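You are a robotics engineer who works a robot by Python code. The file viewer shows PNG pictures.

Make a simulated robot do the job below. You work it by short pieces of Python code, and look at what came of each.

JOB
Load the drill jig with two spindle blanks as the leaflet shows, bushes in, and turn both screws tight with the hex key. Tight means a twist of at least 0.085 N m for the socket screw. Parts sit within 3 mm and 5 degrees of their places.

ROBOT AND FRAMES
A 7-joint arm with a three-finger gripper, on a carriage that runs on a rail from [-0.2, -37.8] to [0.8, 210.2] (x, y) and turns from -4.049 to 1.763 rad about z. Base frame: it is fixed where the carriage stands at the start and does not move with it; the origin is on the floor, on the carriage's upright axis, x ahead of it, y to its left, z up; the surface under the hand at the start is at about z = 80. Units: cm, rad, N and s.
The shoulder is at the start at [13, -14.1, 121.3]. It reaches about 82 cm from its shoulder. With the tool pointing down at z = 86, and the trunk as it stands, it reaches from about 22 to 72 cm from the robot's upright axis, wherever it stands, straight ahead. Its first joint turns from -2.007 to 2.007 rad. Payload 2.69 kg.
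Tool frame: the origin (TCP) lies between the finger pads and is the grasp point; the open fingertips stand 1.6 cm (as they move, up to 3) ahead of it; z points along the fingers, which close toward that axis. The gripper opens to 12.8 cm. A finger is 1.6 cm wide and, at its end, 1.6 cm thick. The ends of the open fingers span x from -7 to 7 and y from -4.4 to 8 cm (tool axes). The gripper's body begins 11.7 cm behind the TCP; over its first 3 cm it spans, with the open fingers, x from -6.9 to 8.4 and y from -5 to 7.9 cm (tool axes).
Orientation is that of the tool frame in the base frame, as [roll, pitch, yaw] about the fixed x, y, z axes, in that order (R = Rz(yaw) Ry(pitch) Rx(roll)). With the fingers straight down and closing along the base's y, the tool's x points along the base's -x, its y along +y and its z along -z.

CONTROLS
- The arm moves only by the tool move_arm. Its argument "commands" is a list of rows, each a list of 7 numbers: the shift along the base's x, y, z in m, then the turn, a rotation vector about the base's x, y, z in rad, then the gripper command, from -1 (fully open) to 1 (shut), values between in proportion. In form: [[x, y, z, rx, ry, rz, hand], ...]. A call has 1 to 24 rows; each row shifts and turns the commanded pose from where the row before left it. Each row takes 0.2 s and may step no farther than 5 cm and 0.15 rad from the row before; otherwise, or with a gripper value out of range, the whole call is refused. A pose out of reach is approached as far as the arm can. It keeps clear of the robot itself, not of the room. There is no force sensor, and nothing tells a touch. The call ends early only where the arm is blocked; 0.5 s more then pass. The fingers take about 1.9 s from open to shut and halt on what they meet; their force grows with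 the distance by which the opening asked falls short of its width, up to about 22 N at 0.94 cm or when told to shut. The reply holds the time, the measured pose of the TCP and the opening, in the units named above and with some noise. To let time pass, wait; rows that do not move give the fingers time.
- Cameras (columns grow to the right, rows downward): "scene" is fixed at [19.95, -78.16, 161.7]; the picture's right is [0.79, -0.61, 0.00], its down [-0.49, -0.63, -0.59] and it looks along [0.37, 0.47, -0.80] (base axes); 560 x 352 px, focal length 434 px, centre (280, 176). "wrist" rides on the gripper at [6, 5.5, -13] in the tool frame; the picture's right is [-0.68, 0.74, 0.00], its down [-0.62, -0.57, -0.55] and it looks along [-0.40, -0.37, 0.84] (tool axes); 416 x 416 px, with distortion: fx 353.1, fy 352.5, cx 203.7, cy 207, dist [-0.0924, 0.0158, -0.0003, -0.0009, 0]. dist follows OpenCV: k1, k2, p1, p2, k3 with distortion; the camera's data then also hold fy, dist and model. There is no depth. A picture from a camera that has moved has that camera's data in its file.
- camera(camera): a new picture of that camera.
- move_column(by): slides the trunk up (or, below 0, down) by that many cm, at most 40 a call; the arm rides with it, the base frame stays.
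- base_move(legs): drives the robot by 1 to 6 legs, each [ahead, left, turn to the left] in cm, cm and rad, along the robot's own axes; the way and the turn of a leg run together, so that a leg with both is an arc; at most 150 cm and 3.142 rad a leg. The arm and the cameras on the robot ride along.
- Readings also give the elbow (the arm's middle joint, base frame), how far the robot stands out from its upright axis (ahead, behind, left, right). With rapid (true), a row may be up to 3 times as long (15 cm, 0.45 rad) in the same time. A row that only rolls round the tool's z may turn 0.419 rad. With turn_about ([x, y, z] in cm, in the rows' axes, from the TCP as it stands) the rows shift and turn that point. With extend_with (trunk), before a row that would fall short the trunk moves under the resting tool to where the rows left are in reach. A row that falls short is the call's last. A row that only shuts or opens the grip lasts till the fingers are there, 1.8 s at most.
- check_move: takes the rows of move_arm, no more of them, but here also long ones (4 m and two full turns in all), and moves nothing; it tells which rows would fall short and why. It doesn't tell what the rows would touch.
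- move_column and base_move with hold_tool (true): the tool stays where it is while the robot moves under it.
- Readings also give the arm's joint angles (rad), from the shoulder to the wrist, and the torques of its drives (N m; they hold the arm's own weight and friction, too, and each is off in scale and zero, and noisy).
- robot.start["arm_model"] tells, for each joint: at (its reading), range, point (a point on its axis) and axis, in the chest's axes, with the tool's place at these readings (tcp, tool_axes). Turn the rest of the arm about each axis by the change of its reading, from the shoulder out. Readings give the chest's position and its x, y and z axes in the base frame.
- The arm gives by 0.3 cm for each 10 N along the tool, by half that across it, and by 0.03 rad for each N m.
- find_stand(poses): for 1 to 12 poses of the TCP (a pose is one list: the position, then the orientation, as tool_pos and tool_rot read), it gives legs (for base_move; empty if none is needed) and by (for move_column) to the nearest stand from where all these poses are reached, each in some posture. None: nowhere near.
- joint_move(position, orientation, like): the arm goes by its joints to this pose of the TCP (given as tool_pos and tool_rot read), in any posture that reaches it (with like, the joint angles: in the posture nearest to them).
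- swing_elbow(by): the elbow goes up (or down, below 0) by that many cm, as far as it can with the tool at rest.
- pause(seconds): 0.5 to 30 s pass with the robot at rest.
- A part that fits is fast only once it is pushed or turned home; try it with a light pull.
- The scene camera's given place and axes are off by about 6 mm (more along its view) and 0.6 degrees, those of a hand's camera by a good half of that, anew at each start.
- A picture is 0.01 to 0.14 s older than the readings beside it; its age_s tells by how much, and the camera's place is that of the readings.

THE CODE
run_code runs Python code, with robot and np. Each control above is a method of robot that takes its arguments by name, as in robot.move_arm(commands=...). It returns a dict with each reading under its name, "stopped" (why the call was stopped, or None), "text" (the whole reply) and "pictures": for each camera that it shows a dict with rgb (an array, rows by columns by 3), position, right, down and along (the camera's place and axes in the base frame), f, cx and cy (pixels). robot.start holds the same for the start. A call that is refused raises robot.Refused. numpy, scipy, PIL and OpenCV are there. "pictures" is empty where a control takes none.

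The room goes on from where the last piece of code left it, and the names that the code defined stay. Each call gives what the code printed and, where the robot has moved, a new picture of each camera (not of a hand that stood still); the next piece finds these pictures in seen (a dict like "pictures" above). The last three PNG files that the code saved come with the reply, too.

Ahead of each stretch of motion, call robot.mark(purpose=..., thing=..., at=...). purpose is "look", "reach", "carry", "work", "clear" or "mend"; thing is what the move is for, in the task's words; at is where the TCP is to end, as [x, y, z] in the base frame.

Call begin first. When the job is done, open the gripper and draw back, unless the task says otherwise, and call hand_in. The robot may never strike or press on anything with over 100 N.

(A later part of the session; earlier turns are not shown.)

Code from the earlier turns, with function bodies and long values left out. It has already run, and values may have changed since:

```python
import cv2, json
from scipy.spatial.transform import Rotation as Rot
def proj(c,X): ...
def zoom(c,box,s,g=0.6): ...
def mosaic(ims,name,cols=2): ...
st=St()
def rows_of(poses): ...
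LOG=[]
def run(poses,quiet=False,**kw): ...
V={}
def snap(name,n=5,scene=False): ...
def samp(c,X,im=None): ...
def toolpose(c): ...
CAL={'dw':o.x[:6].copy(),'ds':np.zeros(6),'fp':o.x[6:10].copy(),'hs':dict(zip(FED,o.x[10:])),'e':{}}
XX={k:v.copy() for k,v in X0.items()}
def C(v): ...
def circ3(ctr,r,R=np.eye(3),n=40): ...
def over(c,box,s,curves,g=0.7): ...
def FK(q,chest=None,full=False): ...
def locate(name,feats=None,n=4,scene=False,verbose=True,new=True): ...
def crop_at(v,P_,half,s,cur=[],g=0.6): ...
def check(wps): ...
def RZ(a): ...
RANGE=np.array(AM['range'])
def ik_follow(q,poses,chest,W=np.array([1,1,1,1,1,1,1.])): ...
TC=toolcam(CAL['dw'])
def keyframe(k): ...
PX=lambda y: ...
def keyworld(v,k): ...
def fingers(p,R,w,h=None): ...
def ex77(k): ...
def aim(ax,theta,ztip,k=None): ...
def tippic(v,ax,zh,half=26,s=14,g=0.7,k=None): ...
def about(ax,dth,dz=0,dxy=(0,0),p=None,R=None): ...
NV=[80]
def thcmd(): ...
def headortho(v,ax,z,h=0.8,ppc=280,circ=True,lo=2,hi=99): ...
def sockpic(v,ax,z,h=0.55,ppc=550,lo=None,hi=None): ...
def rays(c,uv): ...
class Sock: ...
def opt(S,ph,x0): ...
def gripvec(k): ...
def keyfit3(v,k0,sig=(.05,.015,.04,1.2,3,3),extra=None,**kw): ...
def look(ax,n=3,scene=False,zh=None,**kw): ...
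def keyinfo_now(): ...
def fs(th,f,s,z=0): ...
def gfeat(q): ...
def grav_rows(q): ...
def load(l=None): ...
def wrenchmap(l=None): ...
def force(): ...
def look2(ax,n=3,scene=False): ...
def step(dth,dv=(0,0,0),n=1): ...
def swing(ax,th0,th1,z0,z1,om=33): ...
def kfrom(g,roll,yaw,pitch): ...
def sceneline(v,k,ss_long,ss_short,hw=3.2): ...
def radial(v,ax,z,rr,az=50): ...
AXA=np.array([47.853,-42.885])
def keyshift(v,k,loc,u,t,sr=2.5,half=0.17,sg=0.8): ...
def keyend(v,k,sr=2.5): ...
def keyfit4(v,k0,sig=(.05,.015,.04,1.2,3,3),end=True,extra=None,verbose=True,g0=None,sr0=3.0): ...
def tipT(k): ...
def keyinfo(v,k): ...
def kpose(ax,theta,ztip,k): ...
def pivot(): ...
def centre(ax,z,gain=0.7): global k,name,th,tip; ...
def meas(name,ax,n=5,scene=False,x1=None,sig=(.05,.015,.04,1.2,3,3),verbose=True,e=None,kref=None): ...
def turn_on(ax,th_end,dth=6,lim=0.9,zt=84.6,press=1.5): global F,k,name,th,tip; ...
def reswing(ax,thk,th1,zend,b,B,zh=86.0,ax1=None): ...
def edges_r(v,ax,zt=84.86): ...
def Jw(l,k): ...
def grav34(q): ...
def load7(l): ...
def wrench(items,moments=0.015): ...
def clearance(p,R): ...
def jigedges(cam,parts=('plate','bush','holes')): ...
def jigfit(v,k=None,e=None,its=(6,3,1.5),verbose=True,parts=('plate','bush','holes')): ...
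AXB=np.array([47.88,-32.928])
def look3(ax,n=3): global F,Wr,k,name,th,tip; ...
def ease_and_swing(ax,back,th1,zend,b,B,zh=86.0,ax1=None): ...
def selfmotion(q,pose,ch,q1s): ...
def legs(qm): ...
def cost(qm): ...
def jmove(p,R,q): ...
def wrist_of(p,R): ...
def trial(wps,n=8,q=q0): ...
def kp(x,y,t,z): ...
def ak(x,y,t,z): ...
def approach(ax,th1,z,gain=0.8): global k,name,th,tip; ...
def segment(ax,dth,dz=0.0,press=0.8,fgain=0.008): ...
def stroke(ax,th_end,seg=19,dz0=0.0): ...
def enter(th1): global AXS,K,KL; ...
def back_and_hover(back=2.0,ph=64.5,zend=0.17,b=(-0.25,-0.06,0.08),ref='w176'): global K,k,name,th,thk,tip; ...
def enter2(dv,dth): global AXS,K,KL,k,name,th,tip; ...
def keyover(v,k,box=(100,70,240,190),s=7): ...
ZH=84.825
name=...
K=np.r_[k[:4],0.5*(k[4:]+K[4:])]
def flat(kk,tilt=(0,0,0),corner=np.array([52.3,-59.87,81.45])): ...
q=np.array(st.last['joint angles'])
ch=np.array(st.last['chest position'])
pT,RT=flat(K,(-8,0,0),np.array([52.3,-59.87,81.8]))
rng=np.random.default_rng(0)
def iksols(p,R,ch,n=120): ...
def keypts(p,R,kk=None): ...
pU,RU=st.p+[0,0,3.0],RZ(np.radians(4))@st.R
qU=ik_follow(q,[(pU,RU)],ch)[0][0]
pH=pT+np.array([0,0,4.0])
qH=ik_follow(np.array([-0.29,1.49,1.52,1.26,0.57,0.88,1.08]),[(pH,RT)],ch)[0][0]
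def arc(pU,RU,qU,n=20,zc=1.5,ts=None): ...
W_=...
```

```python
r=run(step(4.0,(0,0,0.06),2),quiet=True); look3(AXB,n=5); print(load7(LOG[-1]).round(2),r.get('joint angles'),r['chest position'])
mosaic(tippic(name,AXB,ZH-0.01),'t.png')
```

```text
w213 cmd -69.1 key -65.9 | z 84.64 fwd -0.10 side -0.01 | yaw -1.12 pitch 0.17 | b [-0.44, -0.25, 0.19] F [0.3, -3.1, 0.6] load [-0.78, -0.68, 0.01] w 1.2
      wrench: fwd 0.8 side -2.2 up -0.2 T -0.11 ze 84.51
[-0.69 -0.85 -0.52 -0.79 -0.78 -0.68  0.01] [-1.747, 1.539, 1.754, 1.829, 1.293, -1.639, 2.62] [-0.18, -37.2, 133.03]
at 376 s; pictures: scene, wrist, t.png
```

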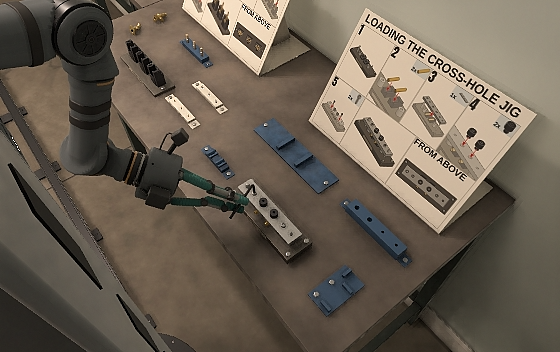

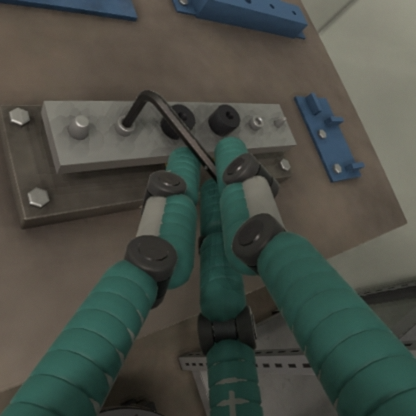

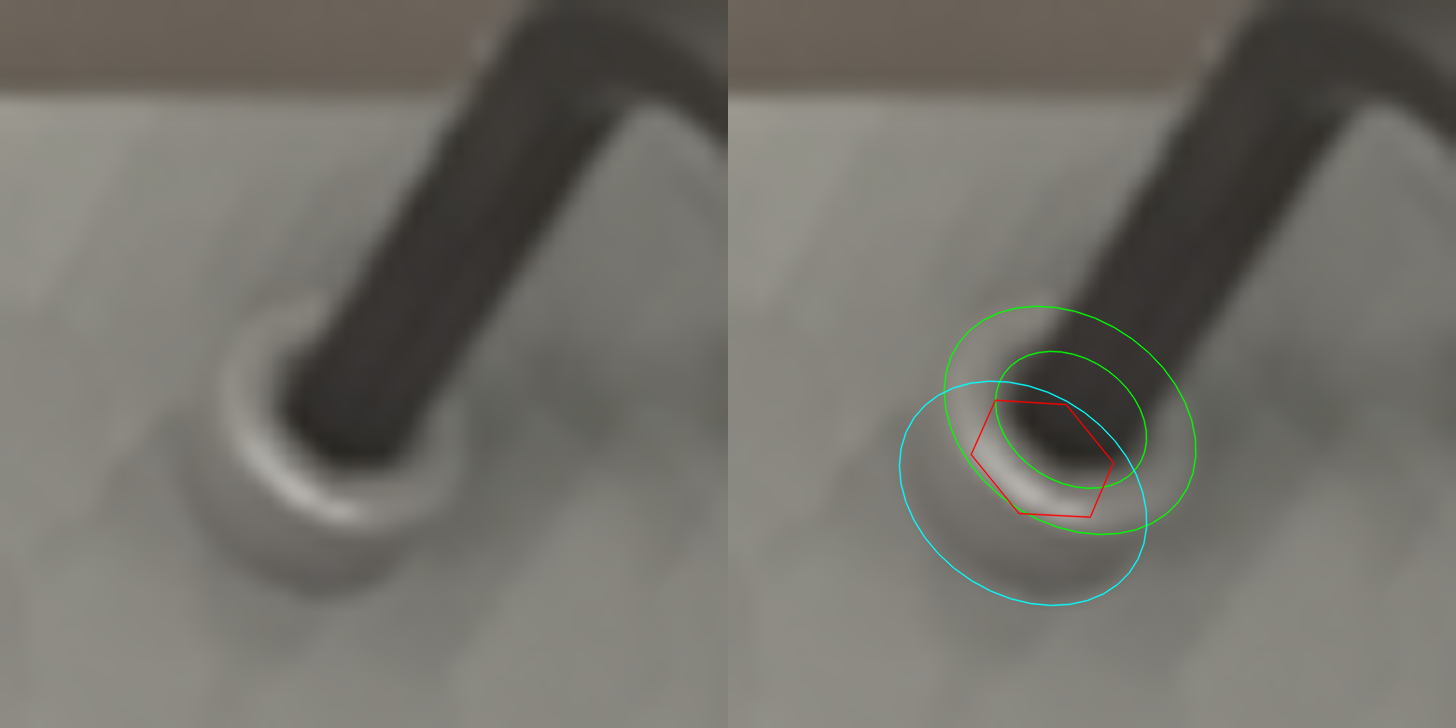

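```python
robot.mark(purpose='carry',thing='hex key back to its holder',at=[float(x) for x in pT.round(1)])
r=run([step(0.5*a,fs(thcmd(),0.01,-0.07,0)*a+[0,0,z],1)[0] for a,z in ((0.8,0.1),(1,0.35),(1,0.8),(1,1.6),(1,2.6))],quiet=True)
name,k,tip,th=look(AXB,n=8,scene=True,sig=(.05,.015,.04,0.6,3,3)); edges_r(name,AXB); print(k.round(2),r['joint angles'],r['chest position'])
mosaic([keyover(name,k),crop_at(name,[47.9,-38,84],110,4,[])],'t.png')
```

```text
w214 th cmd -68.6 key -64.7 | tip z 87.17 fwd -0.070 side 0.008 (on top: 1.682 0.732) | lean f 0.039 s 0.014 | dk [2.29, -2.07, -0.2] b [-0.42, -0.19, 0.02] read [-0.32, -0.34, 0.05] tq [0.73, -1.16, -0.03] w 1.2
w214 bottom edge r 0.465 (contrast 24.0)  top edge r 0.503
[ 4.66  0.4   3.69 32.9  17.94 10.55] [-1.777, 1.578, 1.67, 1.93, 1.286, -1.665, 2.639] [-0.17, -37.21, 133.03]
at 377 s; pictures: scene, wrist, t.png
```

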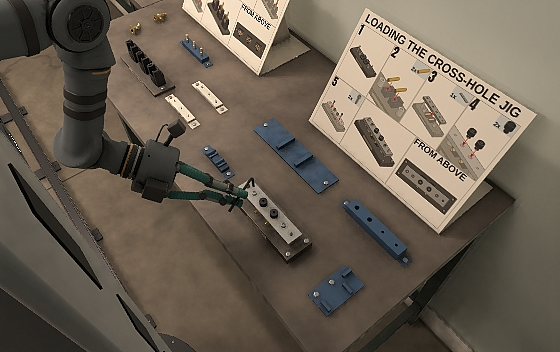

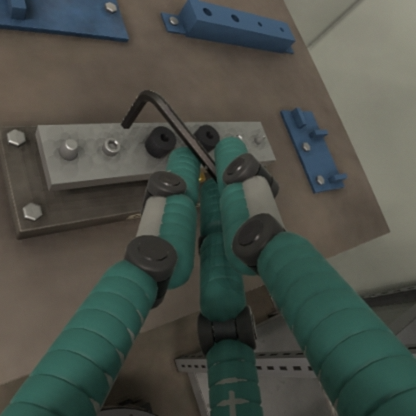

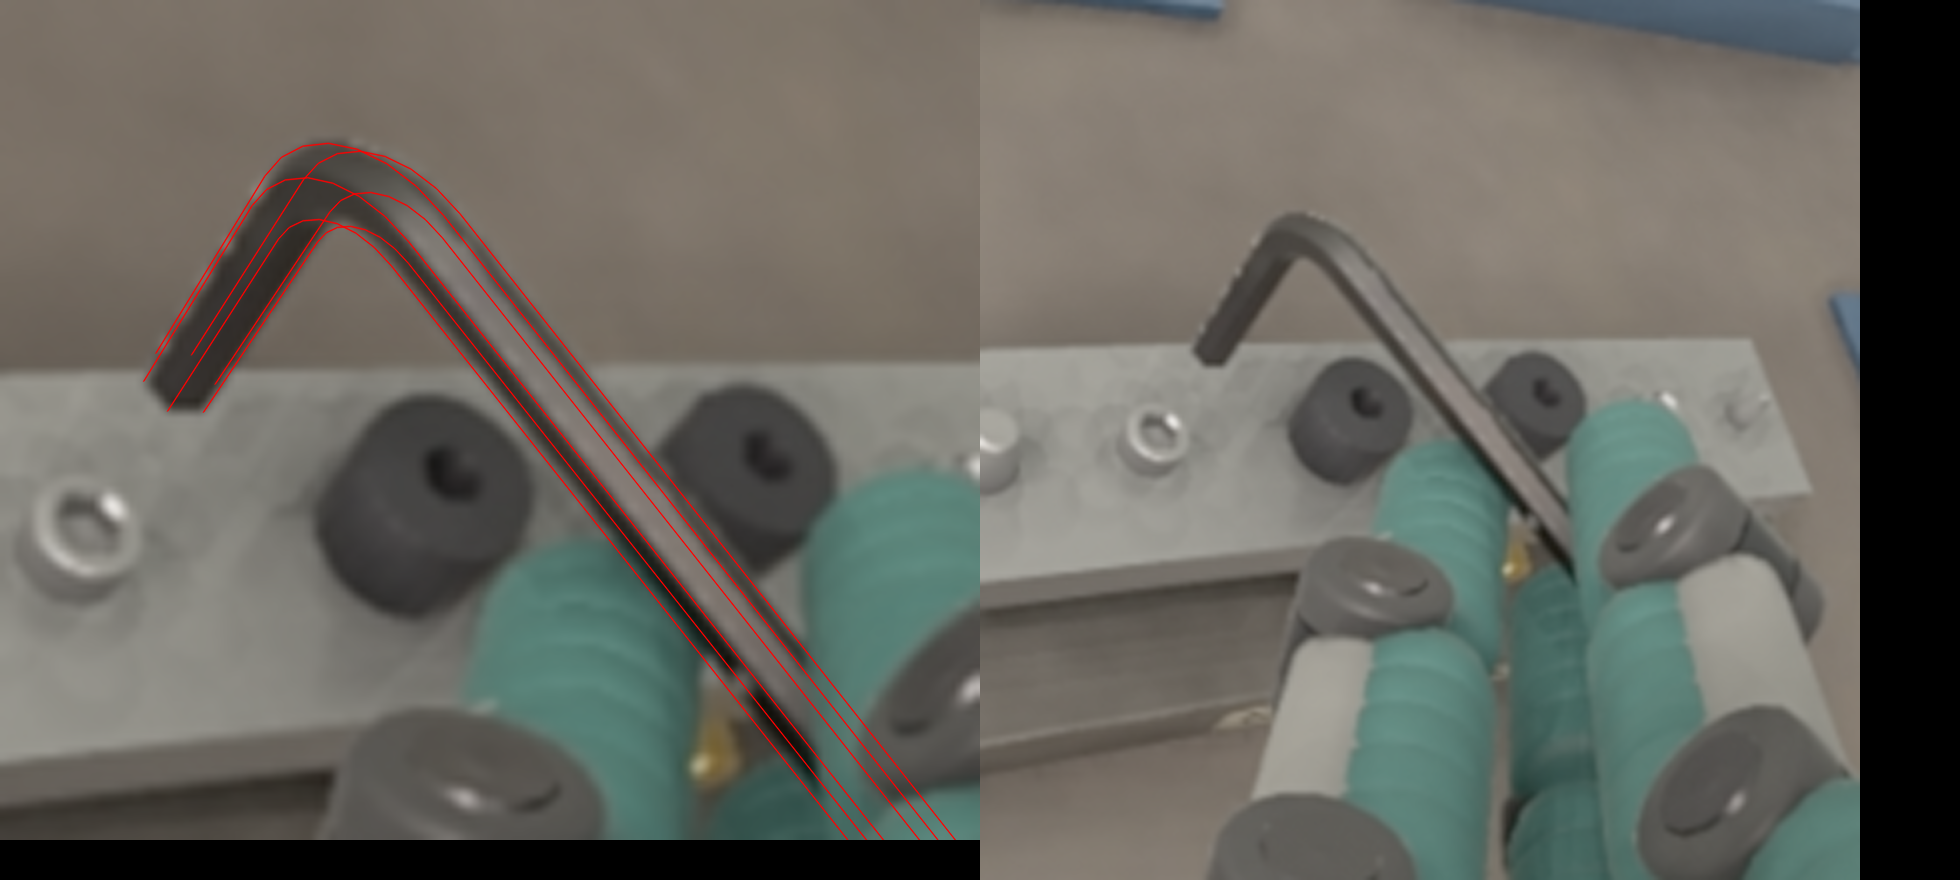

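```python
K=np.r_[k[:3],32.4,k[4:]]; K=keyfit4(name,K,(.05,.015,.04,0.2,3,3),end=False); KL=[K.copy()]
for i in range(128,163):
    v='w%d'%i
    if v in V and 'k' in V[v] and v in CAL['e']:
        t_,th_,_=keyinfo(v,V[v]['k']); print(v,t_.round(2),round(th_,1),V[v]['k'][3:].round(1))
    elif v in V: print(v,'-',V[v]['tp'].round(1))
```

```text
w214 k [4.66, 0.39, 3.69, 32.4, 17.95, 10.53] grip [4.98, 0.33, 1.92] tip [4.068, -2.392, 5.34] res [-0.1, 0.0, -0.0, -0.0, 0.0, 0.0, -0.0, 0.0, 0.0, 0.0, -0.0]
w128 [ 47.85 -42.88  84.77] -42.8 [31.   5.   2.3]
w129 [ 47.87 -42.89  84.51] -42.8 [31.   5.1  2.2]
w130 [ 47.9  -42.93  84.5 ] -48.8 [31.   4.6  2.3]
w131 [ 47.88 -42.93  84.51] -54.0 [31.   4.2  2.2]
w132 [ 47.86 -42.96  84.47] -60.0 [31.   3.8  2.2]
w133 [ 47.81 -42.82  84.66] -65.4 [31.   3.3  1.6]
w134 [ 47.8  -42.76  84.73] -71.7 [31.   3.5  1.5]
w135 [ 47.85 -42.83  84.62] -77.6 [31.   3.5  1.4]
w136 [ 47.89 -42.88  84.57] -83.6 [31.   3.1  1. ]
w137 [ 47.88 -42.96  84.54] -89.9 [31.   3.4  1.3]
w138 [ 47.86 -42.97  84.51] -95.9 [31.   3.6  1.8]
w139 [ 47.83 -42.99  84.48] -101.8 [31.   3.5  1.9]
w140 [ 47.84 -42.97  84.48] -107.7 [31.   3.2  1.9]
w141 [ 47.87 -42.91  84.58] -113.1 [31.   2.8  1.5]
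w142 [ 48.02 -43.68  84.87] -61.5 [29.1 14.1  7. ]
w143 [ 47.82 -32.91  86.06] -46.5 [29.2 13.8  6.9]
w144 [ 47.88 -33.08  85.11] -46.8 [29.2 14.   7. ]
w145 [ 47.86 -32.92  84.99] -46.9 [29.2 14.1  6.9]
w146 [ 47.89 -32.89  84.74] -46.9 [29.2 14.2  7. ]
w147 [ 47.88 -32.86  84.75] -64.6 [29.2 13.   6.3]
w148 [ 47.9  -32.9   84.74] -83.4 [29.2 13.4  7.2]
w149 [ 47.93 -32.9   84.68] -102.9 [29.2 14.3  7. ]
w150 [ 47.97 -32.87  84.65] -121.4 [29.2 14.8  7.4]
w151 [ 48.12 -33.15  85.3 ] 2.0 [30.9 14.5  7.5]
w152 [ 47.9  -32.95  84.96] 2.2 [30.9 14.4  7.4]
w153 [ 47.9  -32.85  84.91] 2.1 [30.9 14.5  7.4]
w154 [ 47.87 -32.87  84.89] 1.6 [30.9 14.7  7.1]
w155 [ 47.87 -32.89  84.69] 5.0 [30.9 14.7  7.6]
w156 [ 47.92 -32.88  84.66] -7.0 [30.9 13.9  7.5]
w157 [ 47.9  -32.88  84.67] -20.1 [30.9 13.7  7.3]
w158 [ 47.8  -32.87  84.63] -34.0 [30.9 14.9  7.9]
w159 [ 47.82 -32.86  84.63] -47.4 [30.9 14.9  8.3]
w160 [ 47.77 -32.79  86.13] -44.0 [31.7 14.2  7.7]
w161 [ 47.88 -32.88  84.94] -43.1 [31.7 14.4  7.6]
w162 [ 47.86 -32.89  84.79] -42.8 [31.7 14.3  7.5]
at 377 s; pictures: none, as the robot has not moved
```

```python
def phase(v,ax,z,rmax=0.43):
    S_=Sock(v,ax,z,rmax=rmax); phs=np.arange(0,60,4)
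    out=np.array([min(S_.fit(ph,dx,dy) for dx in (-.02,0,0.02) for dy in (-.02,0,0.02)) for ph in phs])
    zc=np.sum(-(out-out.mean())*np.exp(1j*np.radians(phs*6)))
    print(v,'phase %.1f'%((np.degrees(np.angle(zc))/6)%60),'min at',phs[out.argmin()],'range',out.min().round(1),out.max().round(1))
phase('w142',AXA,84.84); phase('w214',AXB,84.825); phase('w197',AXB,84.84); phase('w160',AXB,84.92)
for v in ('w126','w125','w212','w213','w209'):
    try: phase(v,AXA,84.84)
    except Exception as e: print(v,e)
mosaic([sockpic('w142',AXA,84.81),sockpic('w214',AXB,84.80)],'t3.png')
```

```text
w142 phase 29.8 min at 28 range 10.5 17.7
w214 phase 30.1 min at 32 range 9.2 16.2
w197 phase 34.6 min at 36 range 10.7 17.6
w160 phase 45.1 min at 48 range 11.6 18.6
w126 phase 56.8 min at 56 range 8.5 11.9
w125 phase 44.4 min at 44 range 9.1 16.8
w212 phase 27.9 min at 28 range 5.3 13.0
w213 phase 28.9 min at 28 range 6.4 12.2
w209 phase 27.6 min at 24 range 7.4 16.6
at 377 s; pictures: t3.png
```

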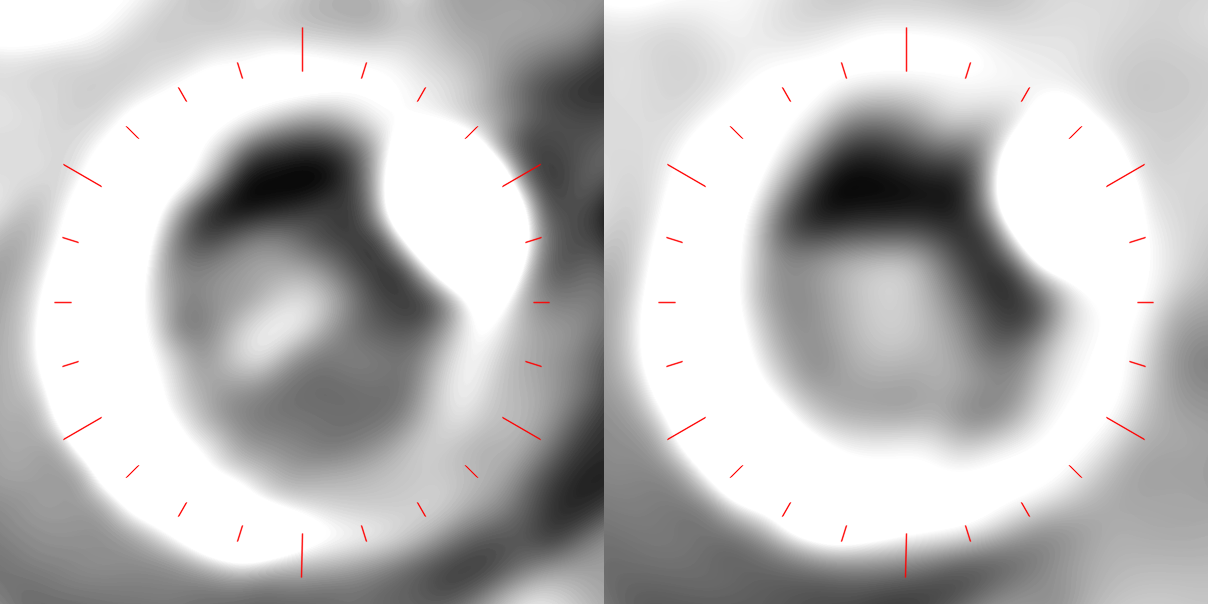

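```python
vs=['w125','w126','w142','w147','w148','w149','w150','w171','w172','w173','w174','w201','w202','w203','w204','w208']
ims=[]
for v in vs:
    c=C(v); d=np.r_[AXA,84.84]-c['position']; im=sockpic(v,AXA,84.81,ppc=380).copy()
    cv2.putText(im,'%s d%.0f el%.0f az%.0f'%(v,np.linalg.norm(d),np.degrees(np.arcsin(-d[2]/np.linalg.norm(d))),np.degrees(np.arctan2(d[1],d[0]))),(5,20),0,0.6,(0,160,0),2); ims.append(im)
mosaic(ims,'t3.png',4)
```

```text
at 377 s; pictures: t3.png
```

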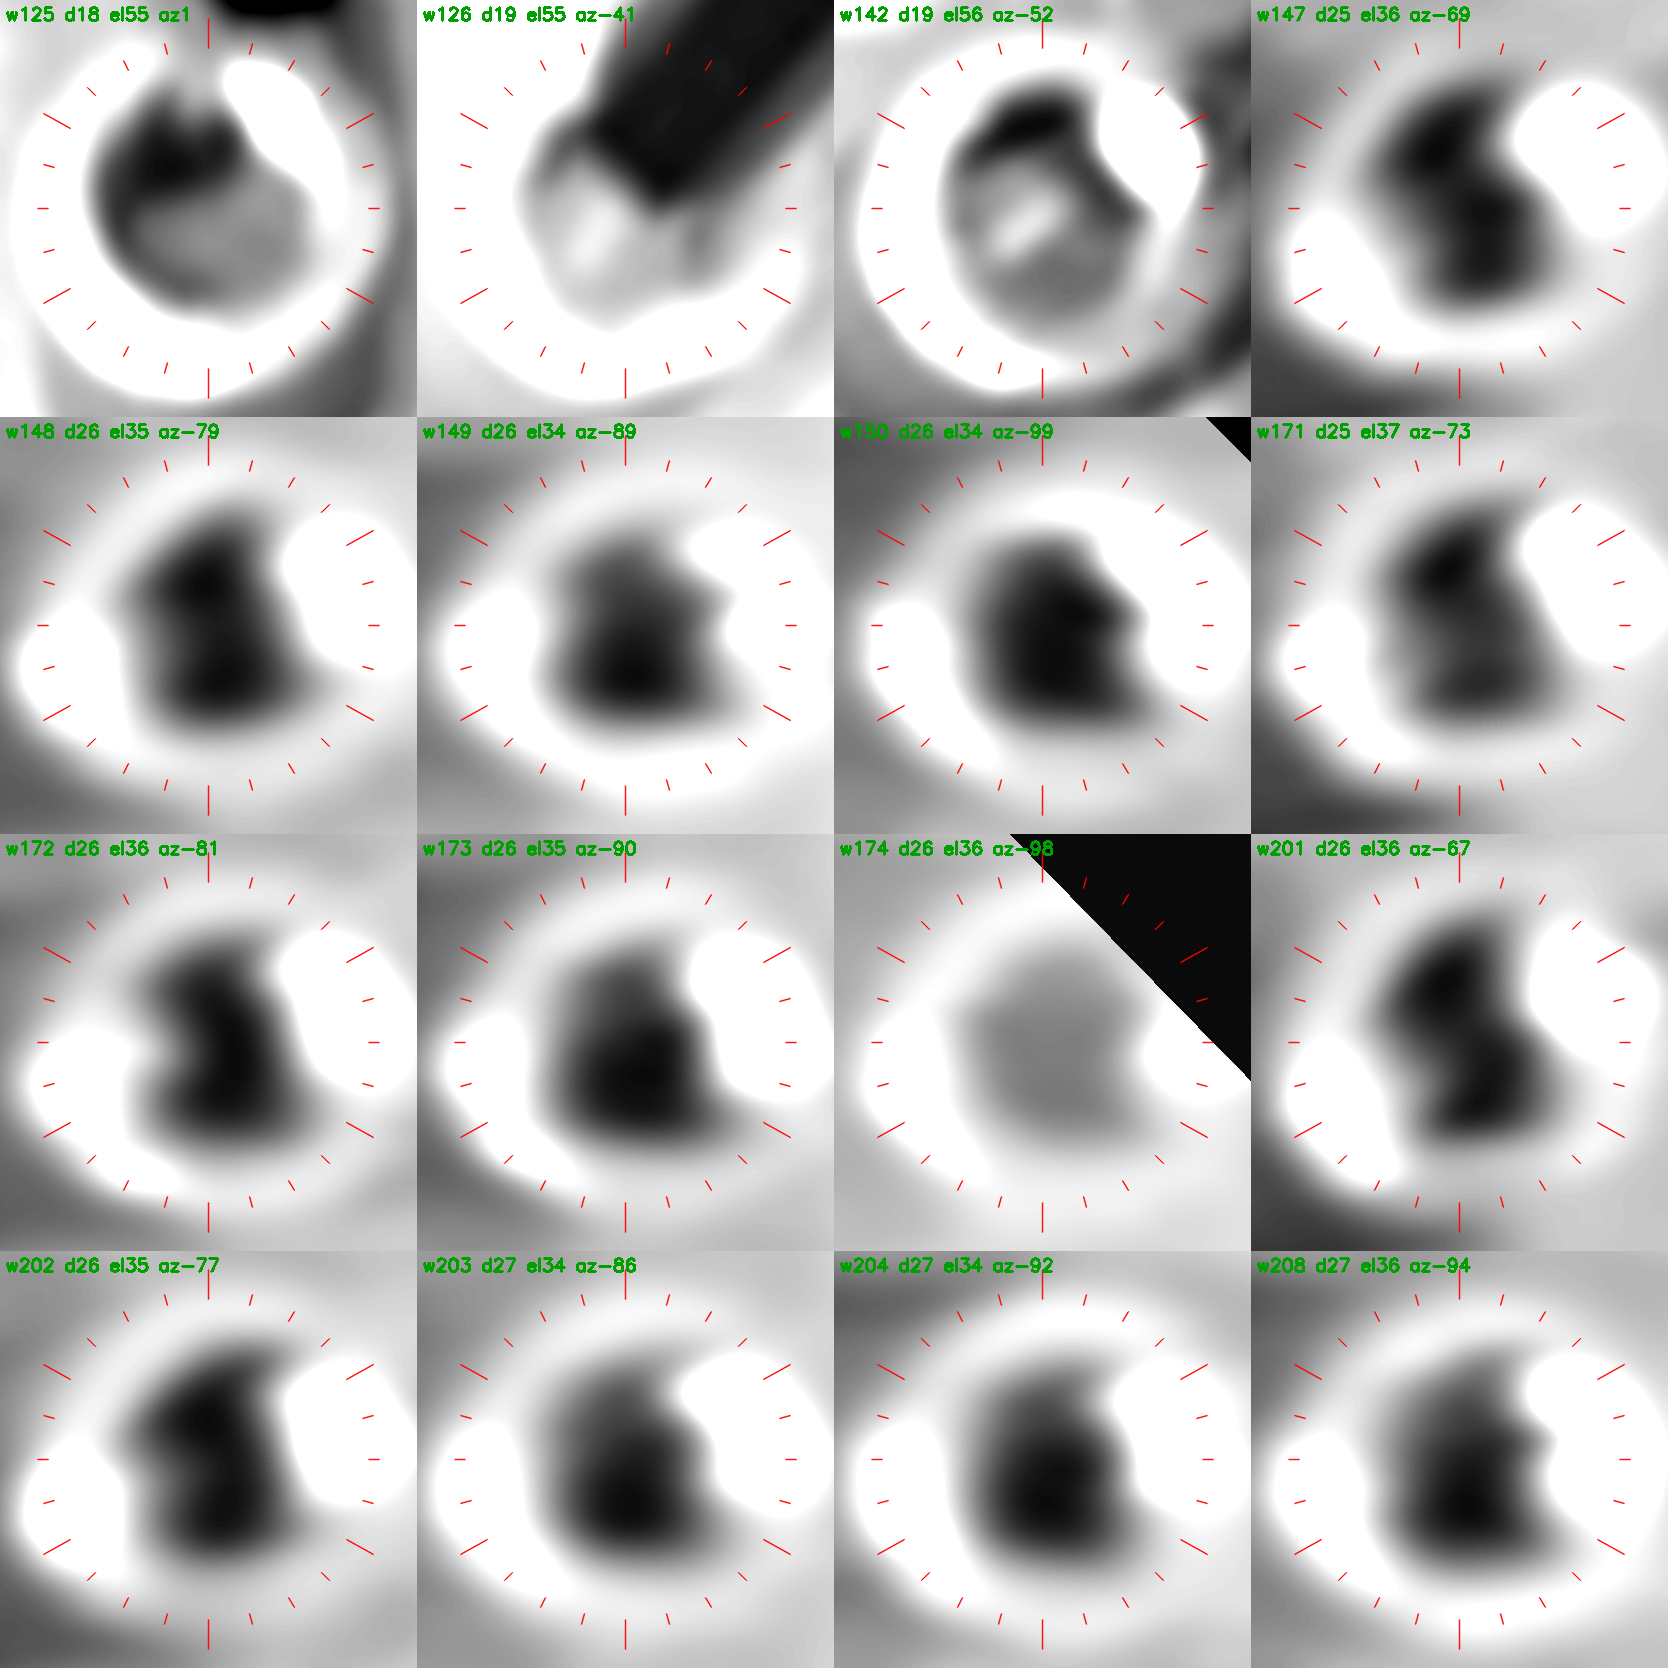

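```python
q=np.array(st.last['joint angles']); ch=np.array(st.last['chest position'])
pT,RT=flat(K,(-7,0,0),np.array([52.3,-59.9,81.75])); pH=pT+np.array([0,0,3.0]); print(pT,RT.T.round(2))
qH=ik_follow(np.array([-0.29,1.49,1.52,1.26,0.57,0.88,1.08]),[(pH,RT)],ch)[0][0]
pU,RU=st.p.copy(),st.R.copy(); qU=ik_follow(q,[(pU,RU)],ch)[0][0]
W_=arc(pU,RU,qU,n=20,zc=1.6)
for i,(p,R) in enumerate(W_):
    X=(np.array([np.r_[AXA,84.84],np.r_[AXB,84.84]])-p)@R; u=proj(TC,X); d=np.r_[AXA,84.84]-(p+R@TC['position'])
    print(i,p.round(1),u.round(0).tolist(),'d %.0f el %.0f az %.0f'%(np.linalg.norm(d),np.degrees(np.arcsin(-d[2]/np.linalg.norm(d))),np.degrees(np.arctan2(d[1],d[0]))),keypts(p,R)[:,2].min().round(1))
print(check(W_+[(pT,RT)])[:200])
```

```text
[ 46.63 -60.38  83.51] [[ 0.93 -0.14  0.33]
 [ 0.01 -0.9  -0.43]
 [ 0.35  0.4  -0.84]]
0 [ 42.6 -34.9  91.4] [[219.0, 130.0], [87.0, 159.0]] d 26 el 45 az -69 87.3
1 [ 42.8 -36.2  91.8] [[200.0, 123.0], [62.0, 169.0]] d 25 el 51 az -71 87.4
2 [ 43.  -37.5  92.2] [[183.0, 120.0], [41.0, 183.0]] d 24 el 56 az -74 87.5
3 [ 43.2 -38.9  92.5] [[167.0, 119.0], [23.0, 198.0]] d 24 el 63 az -78 87.6
4 [ 43.4 -40.2  92.8] [[152.0, 122.0], [9.0, 214.0]] d 23 el 69 az -82 87.6
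5 [ 43.6 -41.6  93. ] [[138.0, 127.0], [-0.0, 229.0]] d 23 el 76 az -89 87.6
6 [ 43.9 -42.9  93.1] [[126.0, 134.0], [-6.0, 242.0]] d 22 el 82 az -103 87.5
7 [ 44.1 -44.3  93.1] [[117.0, 143.0], [-7.0, 252.0]] d 22 el 87 az -171 87.5
8 [ 44.3 -45.6  93.1] [[109.0, 153.0], [-5.0, 260.0]] d 22 el 82 az 126 87.4
9 [ 44.5 -46.9  92.9] [[103.0, 164.0], [-2.0, 265.0]] d 23 el 76 az 112 87.3
10 [ 44.7 -48.3  92.7] [[99.0, 174.0], [4.0, 268.0]] d 23 el 69 az 106 87.2
11 [ 44.9 -49.6  92.4] [[97.0, 185.0], [10.0, 270.0]] d 24 el 63 az 103 87.1
12 [ 45.1 -51.   92. ] [[95.0, 195.0], [17.0, 271.0]] d 24 el 57 az 100 87.0
13 [ 45.3 -52.3  91.6] [[94.0, 204.0], [25.0, 272.0]] d 25 el 52 az 98 86.8
14 [ 45.6 -53.7  91. ] [[94.0, 214.0], [32.0, 273.0]] d 26 el 47 az 96 86.5
15 [ 45.8 -55.   90.3] [[94.0, 223.0], [39.0, 274.0]] d 27 el 42 az 95 86.3
16 [ 46.  -56.3  89.5] [[94.0, 233.0], [45.0, 276.0]] d 28 el 37 az 93 85.9
17 [ 46.2 -57.7  88.6] [[93.0, 242.0], [50.0, 279.0]] d 29 el 32 az 92 85.5
18 [ 46.4 -59.   87.6] [[91.0, 252.0], [54.0, 283.0]] d 30 el 28 az 91 85.0
19 [ 46.6 -60.4  86.5] [[88.0, 263.0], [57.0, 288.0]] d 31 el 24 az 90 84.3
every row is in reach
at 377 s; pictures: scene, wrist
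```

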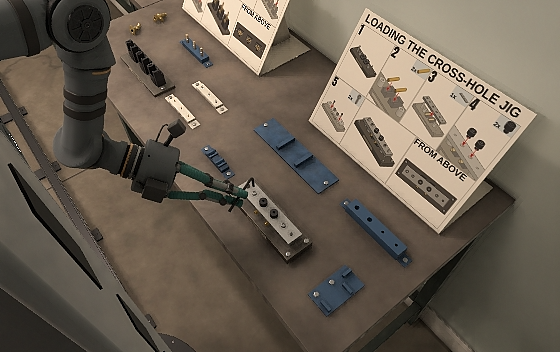

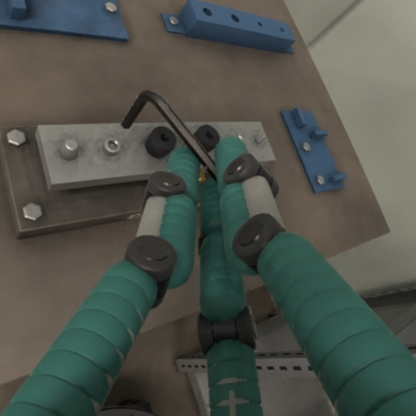

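```python
Wa=arc(pU,RU,qU,zc=1.6,ts=np.array([0.03,0.085,0.145,0.205,0.265,0.32,0.37,0.40]))
P_=[(a,b,0.0) for a,b in Wa]; txt=robot.check_move(commands=rows_of(P_))['text']; print(txt[:80])
if txt.startswith('every'):
    r=run(P_,quiet=True); print(r['joint angles'],r['chest position'])
    NV[0]+=1; name='w%d'%NV[0]; snap(name,12,True)
    try:
        locate(name,new=False)
    except Exception as e: print('locate',e)
    mosaic([crop_at(name,np.r_[AXA,84.84],14,24,[circ3(np.r_[AXA,84.84],0.5)]),sockpic(name,AXA,84.81)],'t3.png')
```

```text
every row is in reach
[-1.059, 1.412, 1.127, 2.138, 0.89, -0.616, 2.096] [-0.17, -37.2, 133.03]
  w215 at [ 43.64 -44.66  93.32] bias [-0.43 -0.4   0.22] rot [0.0084, -0.0192, 0.0339] {'J3': 0.0, 'K1': 0.1, 'K2': 0.1}
at 379 s; pictures: scene, wrist, t3.png
```

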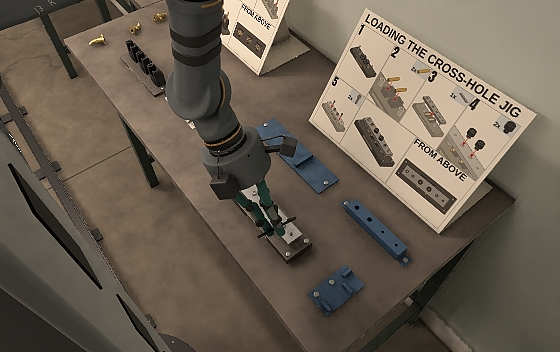

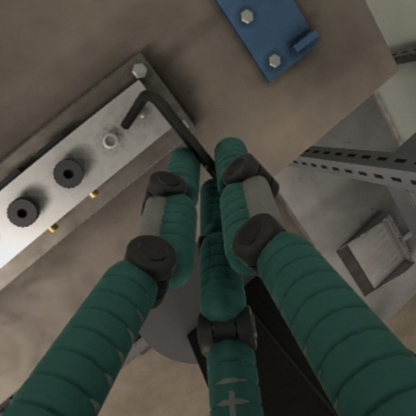

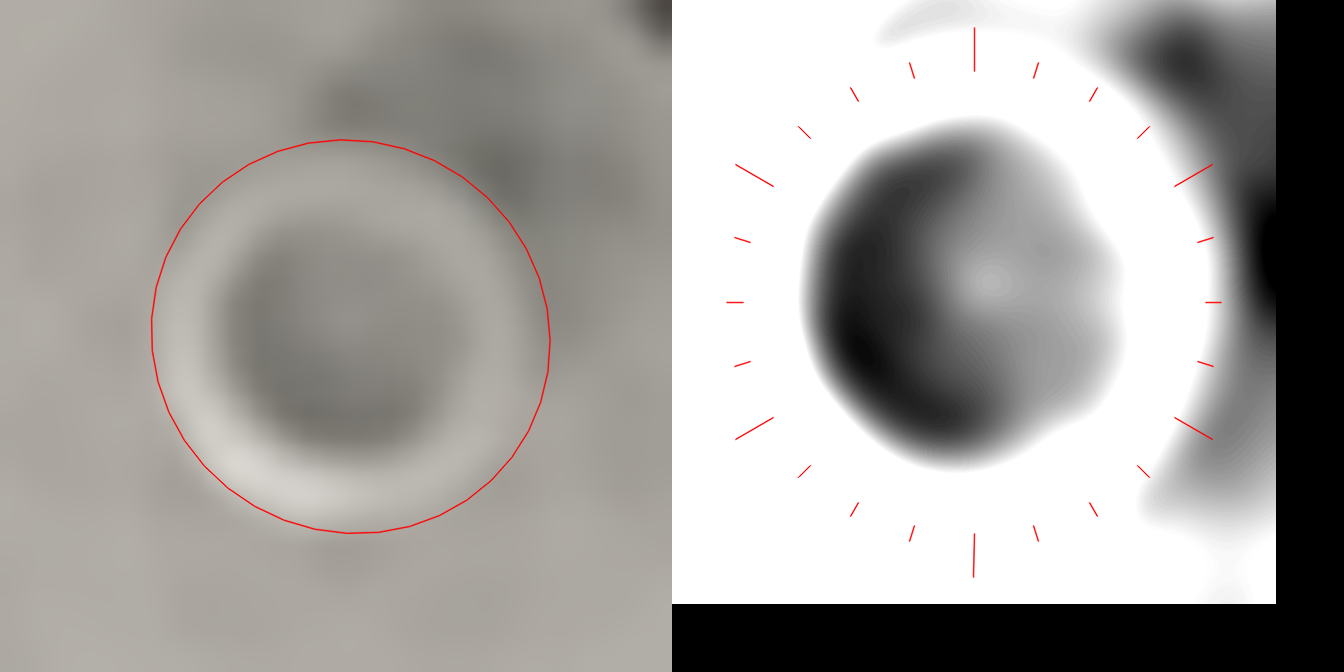

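```python
def harm(v,ax,z,cen=None):
    c=C(v); a=np.radians(np.arange(0,360,3)); out=[]
    for r_ in (0.22,0.25,0.28,0.31,0.34):
        X=np.stack([ax[0]+r_*np.cos(a),ax[1]+r_*np.sin(a),np.full_like(a,z)],-1); I=samp(c,X[None]).mean(-1)[0]
        zc=-(I*np.exp(6j*a)).mean(); out.append((round(float(np.degrees(np.angle(zc))/6%60),1),round(float(abs(zc)),2)))
    return out
for dx,dy in ((0,0),(0.01,0.02),(0.02,0.03)): print(harm('w215',AXA+[dx,dy],84.81))
phase('w215',AXA+[0.01,0.02],84.84)
for v,z in (('w214',84.80),('w197',84.81),('w160',84.89)): print(v,harm(v,AXB,z))
print('w142',harm('w142',AXA,84.81))
```

```text
[(58.6, 0.56), (55.2, 0.58), (51.2, 0.62), (49.4, 0.65), (48.1, 0.38)]
[(0.5, 0.62), (57.3, 0.67), (53.2, 0.71), (51.1, 0.71), (50.3, 0.47)]
[(1.1, 0.59), (57.2, 0.66), (53.4, 0.7), (52.0, 0.68), (51.7, 0.51)]
w215 phase 50.1 min at 48 range 4.4 5.8
w214 [(34.0, 2.05), (33.4, 3.48), (33.3, 4.55), (33.6, 4.91), (33.8, 4.71)]
w197 [(36.9, 2.14), (37.2, 3.7), (37.4, 4.8), (37.3, 4.89), (37.3, 4.22)]
w160 [(49.1, 2.56), (49.4, 3.82), (49.1, 4.4), (48.4, 4.35), (47.9, 4.02)]
w142 [(35.9, 1.76), (33.9, 2.66), (32.1, 3.43), (31.1, 3.99), (30.0, 4.32)]
at 379 s; pictures: none, as the robot has not moved
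```

```python
def logof(v):
    for l in LOG[::-1]:
        if 'tool_pos' in l and np.allclose(l['tool_pos'],V[v]['tp']): return l
for i in list(range(105,143)):
    v='w%d'%i
    if v not in V or 'k' not in V[v]: continue
    l=logof(v); kk=V[v]['k']; t_,th_,_=keyinfo(v,kk)
    if l is None: continue
    W_,s_=wrench([(l,kk)]); print(v,'z %.2f th %.0f yaw %.1f'%(t_[2],th_,kk[4]),'W',W_.round(2).tolist(),'sd',s_[[0,3]].round(2).tolist(),'l7',load7(l).round(2).tolist())
```

```text
w105 z 85.22 th 11 yaw -3.6 W [-0.64, -0.22, 0.81, -0.07] sd [1.15, 0.07] l7 [-0.66, 0.41, -0.27, 0.21, -0.11, -0.03, -0.05]
w106 z 84.75 th 11 yaw -3.8 W [-1.27, 0.03, 1.27, -0.06] sd [1.14, 0.07] l7 [-0.46, 0.52, 0.28, -0.26, 0.0, -0.01, -0.05]
w107 z 84.48 th 11 yaw -3.6 W [-0.11, -0.14, 0.46, 0.11] sd [1.14, 0.07] l7 [-0.56, 0.03, -0.3, 0.61, 0.09, 0.13, 0.04]
w108 z 84.39 th 5 yaw -4.2 W [-1.36, 0.44, 1.31, 0.02] sd [1.24, 0.07] l7 [-0.55, -0.28, 0.25, -0.04, 0.27, 0.17, -0.02]
w109 z 84.38 th -2 yaw -4.3 W [0.21, -0.64, 2.39, 0.04] sd [1.37, 0.07] l7 [-0.11, 0.01, 0.74, 0.25, -0.4, 0.13, -0.07]
w110 z 84.39 th -9 yaw -4.6 W [1.31, -1.02, 0.68, 0.08] sd [1.51, 0.07] l7 [-0.34, 0.04, 0.42, 0.41, -0.47, -0.08, 0.01]
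w111 z 84.41 th -16 yaw -4.8 W [1.79, -3.94, 1.78, -0.0] sd [1.59, 0.07] l7 [-0.59, -1.58, -0.64, -0.79, -1.53, -0.66, -0.01]
w112 z 84.42 th -22 yaw -5.0 W [0.01, -0.21, -1.64, -0.05] sd [1.5, 0.07] l7 [-0.2, -0.12, -0.38, -0.05, 0.12, -0.29, 0.05]
w113 z 84.42 th -29 yaw -4.9 W [1.9, -0.45, 0.3, -0.07] sd [1.34, 0.07] l7 [-0.57, -0.52, -0.63, -0.45, -0.36, 0.09, -0.1]
w114 z 84.42 th -37 yaw -5.0 W [-0.87, -3.51, 1.03, 0.01] sd [1.16, 0.07] l7 [-0.37, -1.31, -0.7, -1.32, -0.89, -0.49, 0.09]
w115 z 84.42 th -44 yaw -5.1 W [0.89, -0.98, -2.62, 0.04] sd [1.02, 0.06] l7 [-0.32, -0.54, -1.07, -0.31, -0.07, -0.45, 0.13]
w116 z 84.38 th -51 yaw -5.0 W [0.72, -2.14, 0.11, 0.08] sd [0.9, 0.06] l7 [-0.6, -0.87, -0.46, -1.0, -0.49, -0.08, 0.08]
w117 z 84.23 th -58 yaw -4.8 W [1.31, -2.79, 0.51, 0.03] sd [0.81, 0.06] l7 [-1.07, -1.02, -0.9, -1.03, -0.75, 0.04, 0.04]
w118 z 84.26 th -65 yaw -4.8 W [0.2, -3.99, 0.87, -0.01] sd [0.74, 0.06] l7 [-0.78, -1.12, -0.81, -1.25, -1.08, -0.08, 0.07]
w119 z 84.32 th -72 yaw -4.8 W [0.63, -3.34, 0.34, 0.05] sd [0.68, 0.06] l7 [-0.27, -1.34, -0.89, -1.2, -0.86, -0.01, 0.09]
w120 z 84.31 th -79 yaw -4.6 W [1.32, -0.62, -1.16, -0.01] sd [0.64, 0.06] l7 [-0.37, -0.96, -0.27, -0.7, -0.2, -0.1, 0.03]
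w121 z 84.32 th -86 yaw -4.3 W [0.23, 0.5, -0.63, 0.04] sd [0.61, 0.06] l7 [0.22, -0.45, 0.09, 0.14, 0.15, -0.05, 0.03]
w122 z 84.18 th -93 yaw -4.6 W [0.09, -2.31, 0.53, 0.04] sd [0.6, 0.06] l7 [0.49, -0.61, -0.91, -0.9, -0.57, 0.02, 0.05]
w123 z 83.95 th -100 yaw -4.6 W [-0.05, -1.75, 0.89, 0.03] sd [0.6, 0.06] l7 [0.24, -0.17, -0.23, -0.87, -0.42, 0.07, 0.02]
w124 z 83.75 th -106 yaw -4.4 W [2.03, -0.36, 0.52, 0.13] sd [0.59, 0.06] l7 [-0.38, -0.97, -0.41, -0.86, 0.05, 0.41, -0.0]
w125 z 84.67 th 6 yaw 5.4 W [-0.15, 0.1, -1.19, 0.04] sd [1.06, 0.07] l7 [0.23, -0.54, -0.26, -0.3, 0.04, -0.18, 0.07]
w126 z 85.13 th -43 yaw 5.3 W [-0.02, -0.3, -0.58, -0.03] sd [1.28, 0.07] l7 [0.25, -0.29, -0.21, 0.11, -0.04, -0.18, 0.03]
w127 z 84.99 th -43 yaw 5.0 W [0.46, -0.19, -0.48, 0.0] sd [1.29, 0.07] l7 [-0.23, -0.08, -0.32, 0.01, -0.05, -0.09, 0.02]
w128 z 84.77 th -43 yaw 5.0 W [-0.24, -0.28, 0.63, -0.06] sd [1.29, 0.07] l7 [-0.33, 0.05, 0.04, -0.35, -0.13, -0.02, -0.05]
w129 z 84.51 th -43 yaw 5.1 W [-0.43, -0.11, 1.56, -0.08] sd [1.29, 0.07] l7 [-0.2, 0.32, -0.2, -0.04, -0.22, 0.13, -0.1]
w130 z 84.50 th -49 yaw 4.6 W [-1.59, -1.34, 2.02, 0.05] sd [1.12, 0.07] l7 [0.47, 0.01, 0.09, -0.22, -0.26, 0.02, 0.02]
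w131 z 84.51 th -54 yaw 4.2 W [-0.01, 0.02, 0.15, -0.03] sd [1.0, 0.07] l7 [-0.42, 0.28, 0.24, -0.58, 0.03, -0.01, -0.03]
w132 z 84.47 th -60 yaw 3.8 W [2.49, 0.82, -1.5, 0.23] sd [0.89, 0.07] l7 [-0.07, -0.64, -0.54, -0.69, 0.27, 0.19, 0.1]
w133 z 84.66 th -65 yaw 3.3 W [2.85, 0.96, -2.22, 0.13] sd [0.81, 0.06] l7 [-0.42, -0.95, -0.65, -0.27, 0.18, 0.06, 0.08]
w134 z 84.73 th -72 yaw 3.5 W [2.03, -1.06, -1.31, -0.02] sd [0.74, 0.06] l7 [-1.15, -0.24, -1.13, -1.54, -0.36, -0.22, 0.01]
w135 z 84.62 th -78 yaw 3.5 W [2.99, -1.28, 0.6, 0.26] sd [0.69, 0.06] l7 [-0.83, -1.18, -0.85, -1.43, -0.31, 0.46, 0.08]
w136 z 84.57 th -84 yaw 3.1 W [3.51, -1.91, 1.07, 0.22] sd [0.64, 0.06] l7 [-0.97, -1.86, -0.89, -1.58, -0.54, 0.59, 0.05]
w137 z 84.54 th -90 yaw 3.4 W [3.38, -1.01, 1.12, 0.28] sd [0.61, 0.06] l7 [-0.95, -1.14, -1.11, -1.34, -0.2, 0.69, 0.05]
w138 z 84.51 th -96 yaw 3.6 W [3.49, -1.25, -1.5, 0.23] sd [0.59, 0.06] l7 [-0.96, -1.28, -1.56, -1.34, -0.36, 0.12, 0.14]
w139 z 84.48 th -102 yaw 3.5 W [4.12, -1.37, 0.89, 0.35] sd [0.59, 0.06] l7 [-1.05, -1.39, -1.33, -1.76, -0.27, 0.73, 0.09]
w140 z 84.48 th -108 yaw 3.2 W [3.53, -2.38, -0.02, 0.25] sd [0.58, 0.06] l7 [-0.8, -1.13, -1.53, -1.93, -0.6, 0.34, 0.11]
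w141 z 84.58 th -113 yaw 2.8 W [2.93, -2.04, -0.0, 0.16] sd [0.58, 0.06] l7 [-0.88, -0.99, -0.57, -1.71, -0.57, 0.26, 0.08]
w142 z 84.87 th -62 yaw 14.1 W [-0.81, 0.14, 0.43, -0.11] sd [1.25, 0.07] l7 [0.13, 0.4, -0.08, 0.05, 0.01, 0.01, -0.07]
at 379 s; pictures: none, as the robot has not moved
```

```python
ts=np.array([0.43,0.485,0.545,0.605,0.665,0.725,0.785,0.845,0.9,0.945,0.98,1.0])
Wb=arc(pU,RU,qU,zc=1.6,ts=ts); rv=Rot.from_matrix(st.B.T).as_rotvec(); P_=[]
for t,(a,b) in zip(ts,Wb):
    f=(t-0.4)/0.6; P_.append((a-st.b*f,Rot.from_rotvec(rv*f).as_matrix()@b,0.0))
txt=robot.check_move(commands=rows_of(P_))['text']; print(txt[:80])
if txt.startswith('every'):
    r=run(P_,quiet=True); print(r['joint angles'],r['chest position'],r['tool_pos'],r['grip_width'])
    NV[0]+=1; name='w%d'%NV[0]; snap(name,10,True)
    c=V[name]; p,R=toolpose(c); CAL['e'][name]=np.r_[(c['tp']-p)/2,Rot.from_matrix(c['tR']@R.T).as_rotvec()/3]
    k=keyfit4(name,K,(.05,.015,.04,0.6,3,3))
    mosaic([zoom(C(name),(40,0,300,260),4,0.7),keyover(name,k)],'t.png')
```

```text
every row is in reach
[-0.298, 1.489, 1.548, 1.192, 0.51, 0.941, 1.141] [-0.18, -37.24, 133.03] [46.81, -60.23, 86.49] 1.15
w216 k [4.64, 0.42, 3.68, 31.67, 18.23, 10.06] grip [4.96, 0.33, 1.92] tip [4.071, -2.387, 5.302] res [-0.0, -0.0, -0.0, -0.0, -0.0, 0.0, 0.0, 0.1, -0.0, -0.1, 0.0, -0.0]
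at 382 s; pictures: scene, wrist
```

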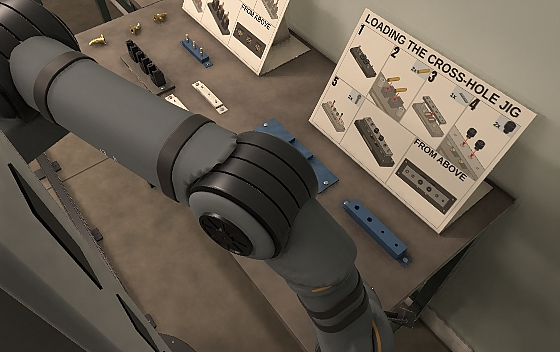

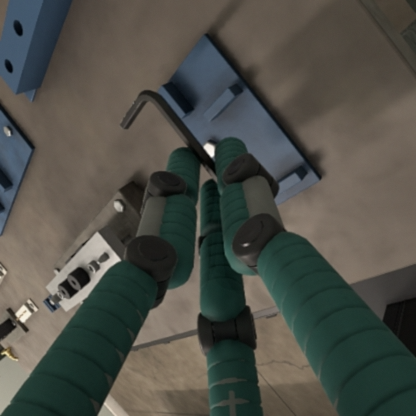

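```python
print({k_:np.round(v_,2).tolist() for k_,v_ in XX.items() if k_[0] in 'KJ'})
def back(v,u,z):
    c=C(v); d=rays(c,np.array([u],float))[0]; return c['position']+d*(z-c['position'][2])/d[2]
# rear corner and ribs from the pick views
print('w75 rear',back('w75',(70+(1745-880)/4,20+678/4),80.17).round(2))
def box(x0,x1,y0,y1,z): return np.array([[x0,y0,z],[x1,y0,z],[x1,y1,z],[x0,y1,z],[x0,y0,z]])
for lab,u in (('rib1 far-in',(70+(1355-880)/4,20+338/4)),('rib1 far-out',(70+(1388-880)/4,20+370/4)),('rib1 near-in',(70+(1215-880)/4,20+458/4)),('rib1 near-out',(70+(1247-880)/4,20+488/4)),('rib2 a',(70+(968-880)/4,20+330/4)),('rib2 b',(70+(1112-880)/4,20+458/4)),('rib2 c',(70+(1082-880)/4,20+485/4))):
    print(lab,back('w75',u,81.2).round(2))
cur=[box(43.6,53.58,-61.33,-55.75,80.17),box(49.9,50.5,-61.0,-58.7,81.2),box(44.35,44.95,-61.0,-58.7,81.2),box(51.15,53.45,-57.8,-57.2,81.2)]
mosaic([over(C(name),(140,20,340,220),5,cur),over(C('w75'),(60,20,300,220),5,cur)],'t4.png')
```

```text
{'J1': [45.5, -28.31, 81.96], 'J2': [50.29, -28.33, 81.96], 'J3': [50.25, -47.46, 81.95], 'J4': [45.45, -47.47, 81.95], 'K1': [48.83, -56.95, 80.52], 'K2': [44.83, -56.94, 80.52]}
w75 rear [ 43.63 -61.37  80.17]
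rib1 far-in [ 50.49 -61.07  81.2 ]
rib1 far-out [ 49.99 -61.09  81.2 ]
rib1 near-in [ 50.49 -58.79  81.2 ]
rib1 near-out [ 49.98 -58.8   81.2 ]
rib2 a [ 53.38 -57.78  81.2 ]
rib2 b [ 51.27 -57.83  81.2 ]
rib2 c [ 51.27 -57.26  81.2 ]
at 382 s; pictures: none, as the robot has not moved
```

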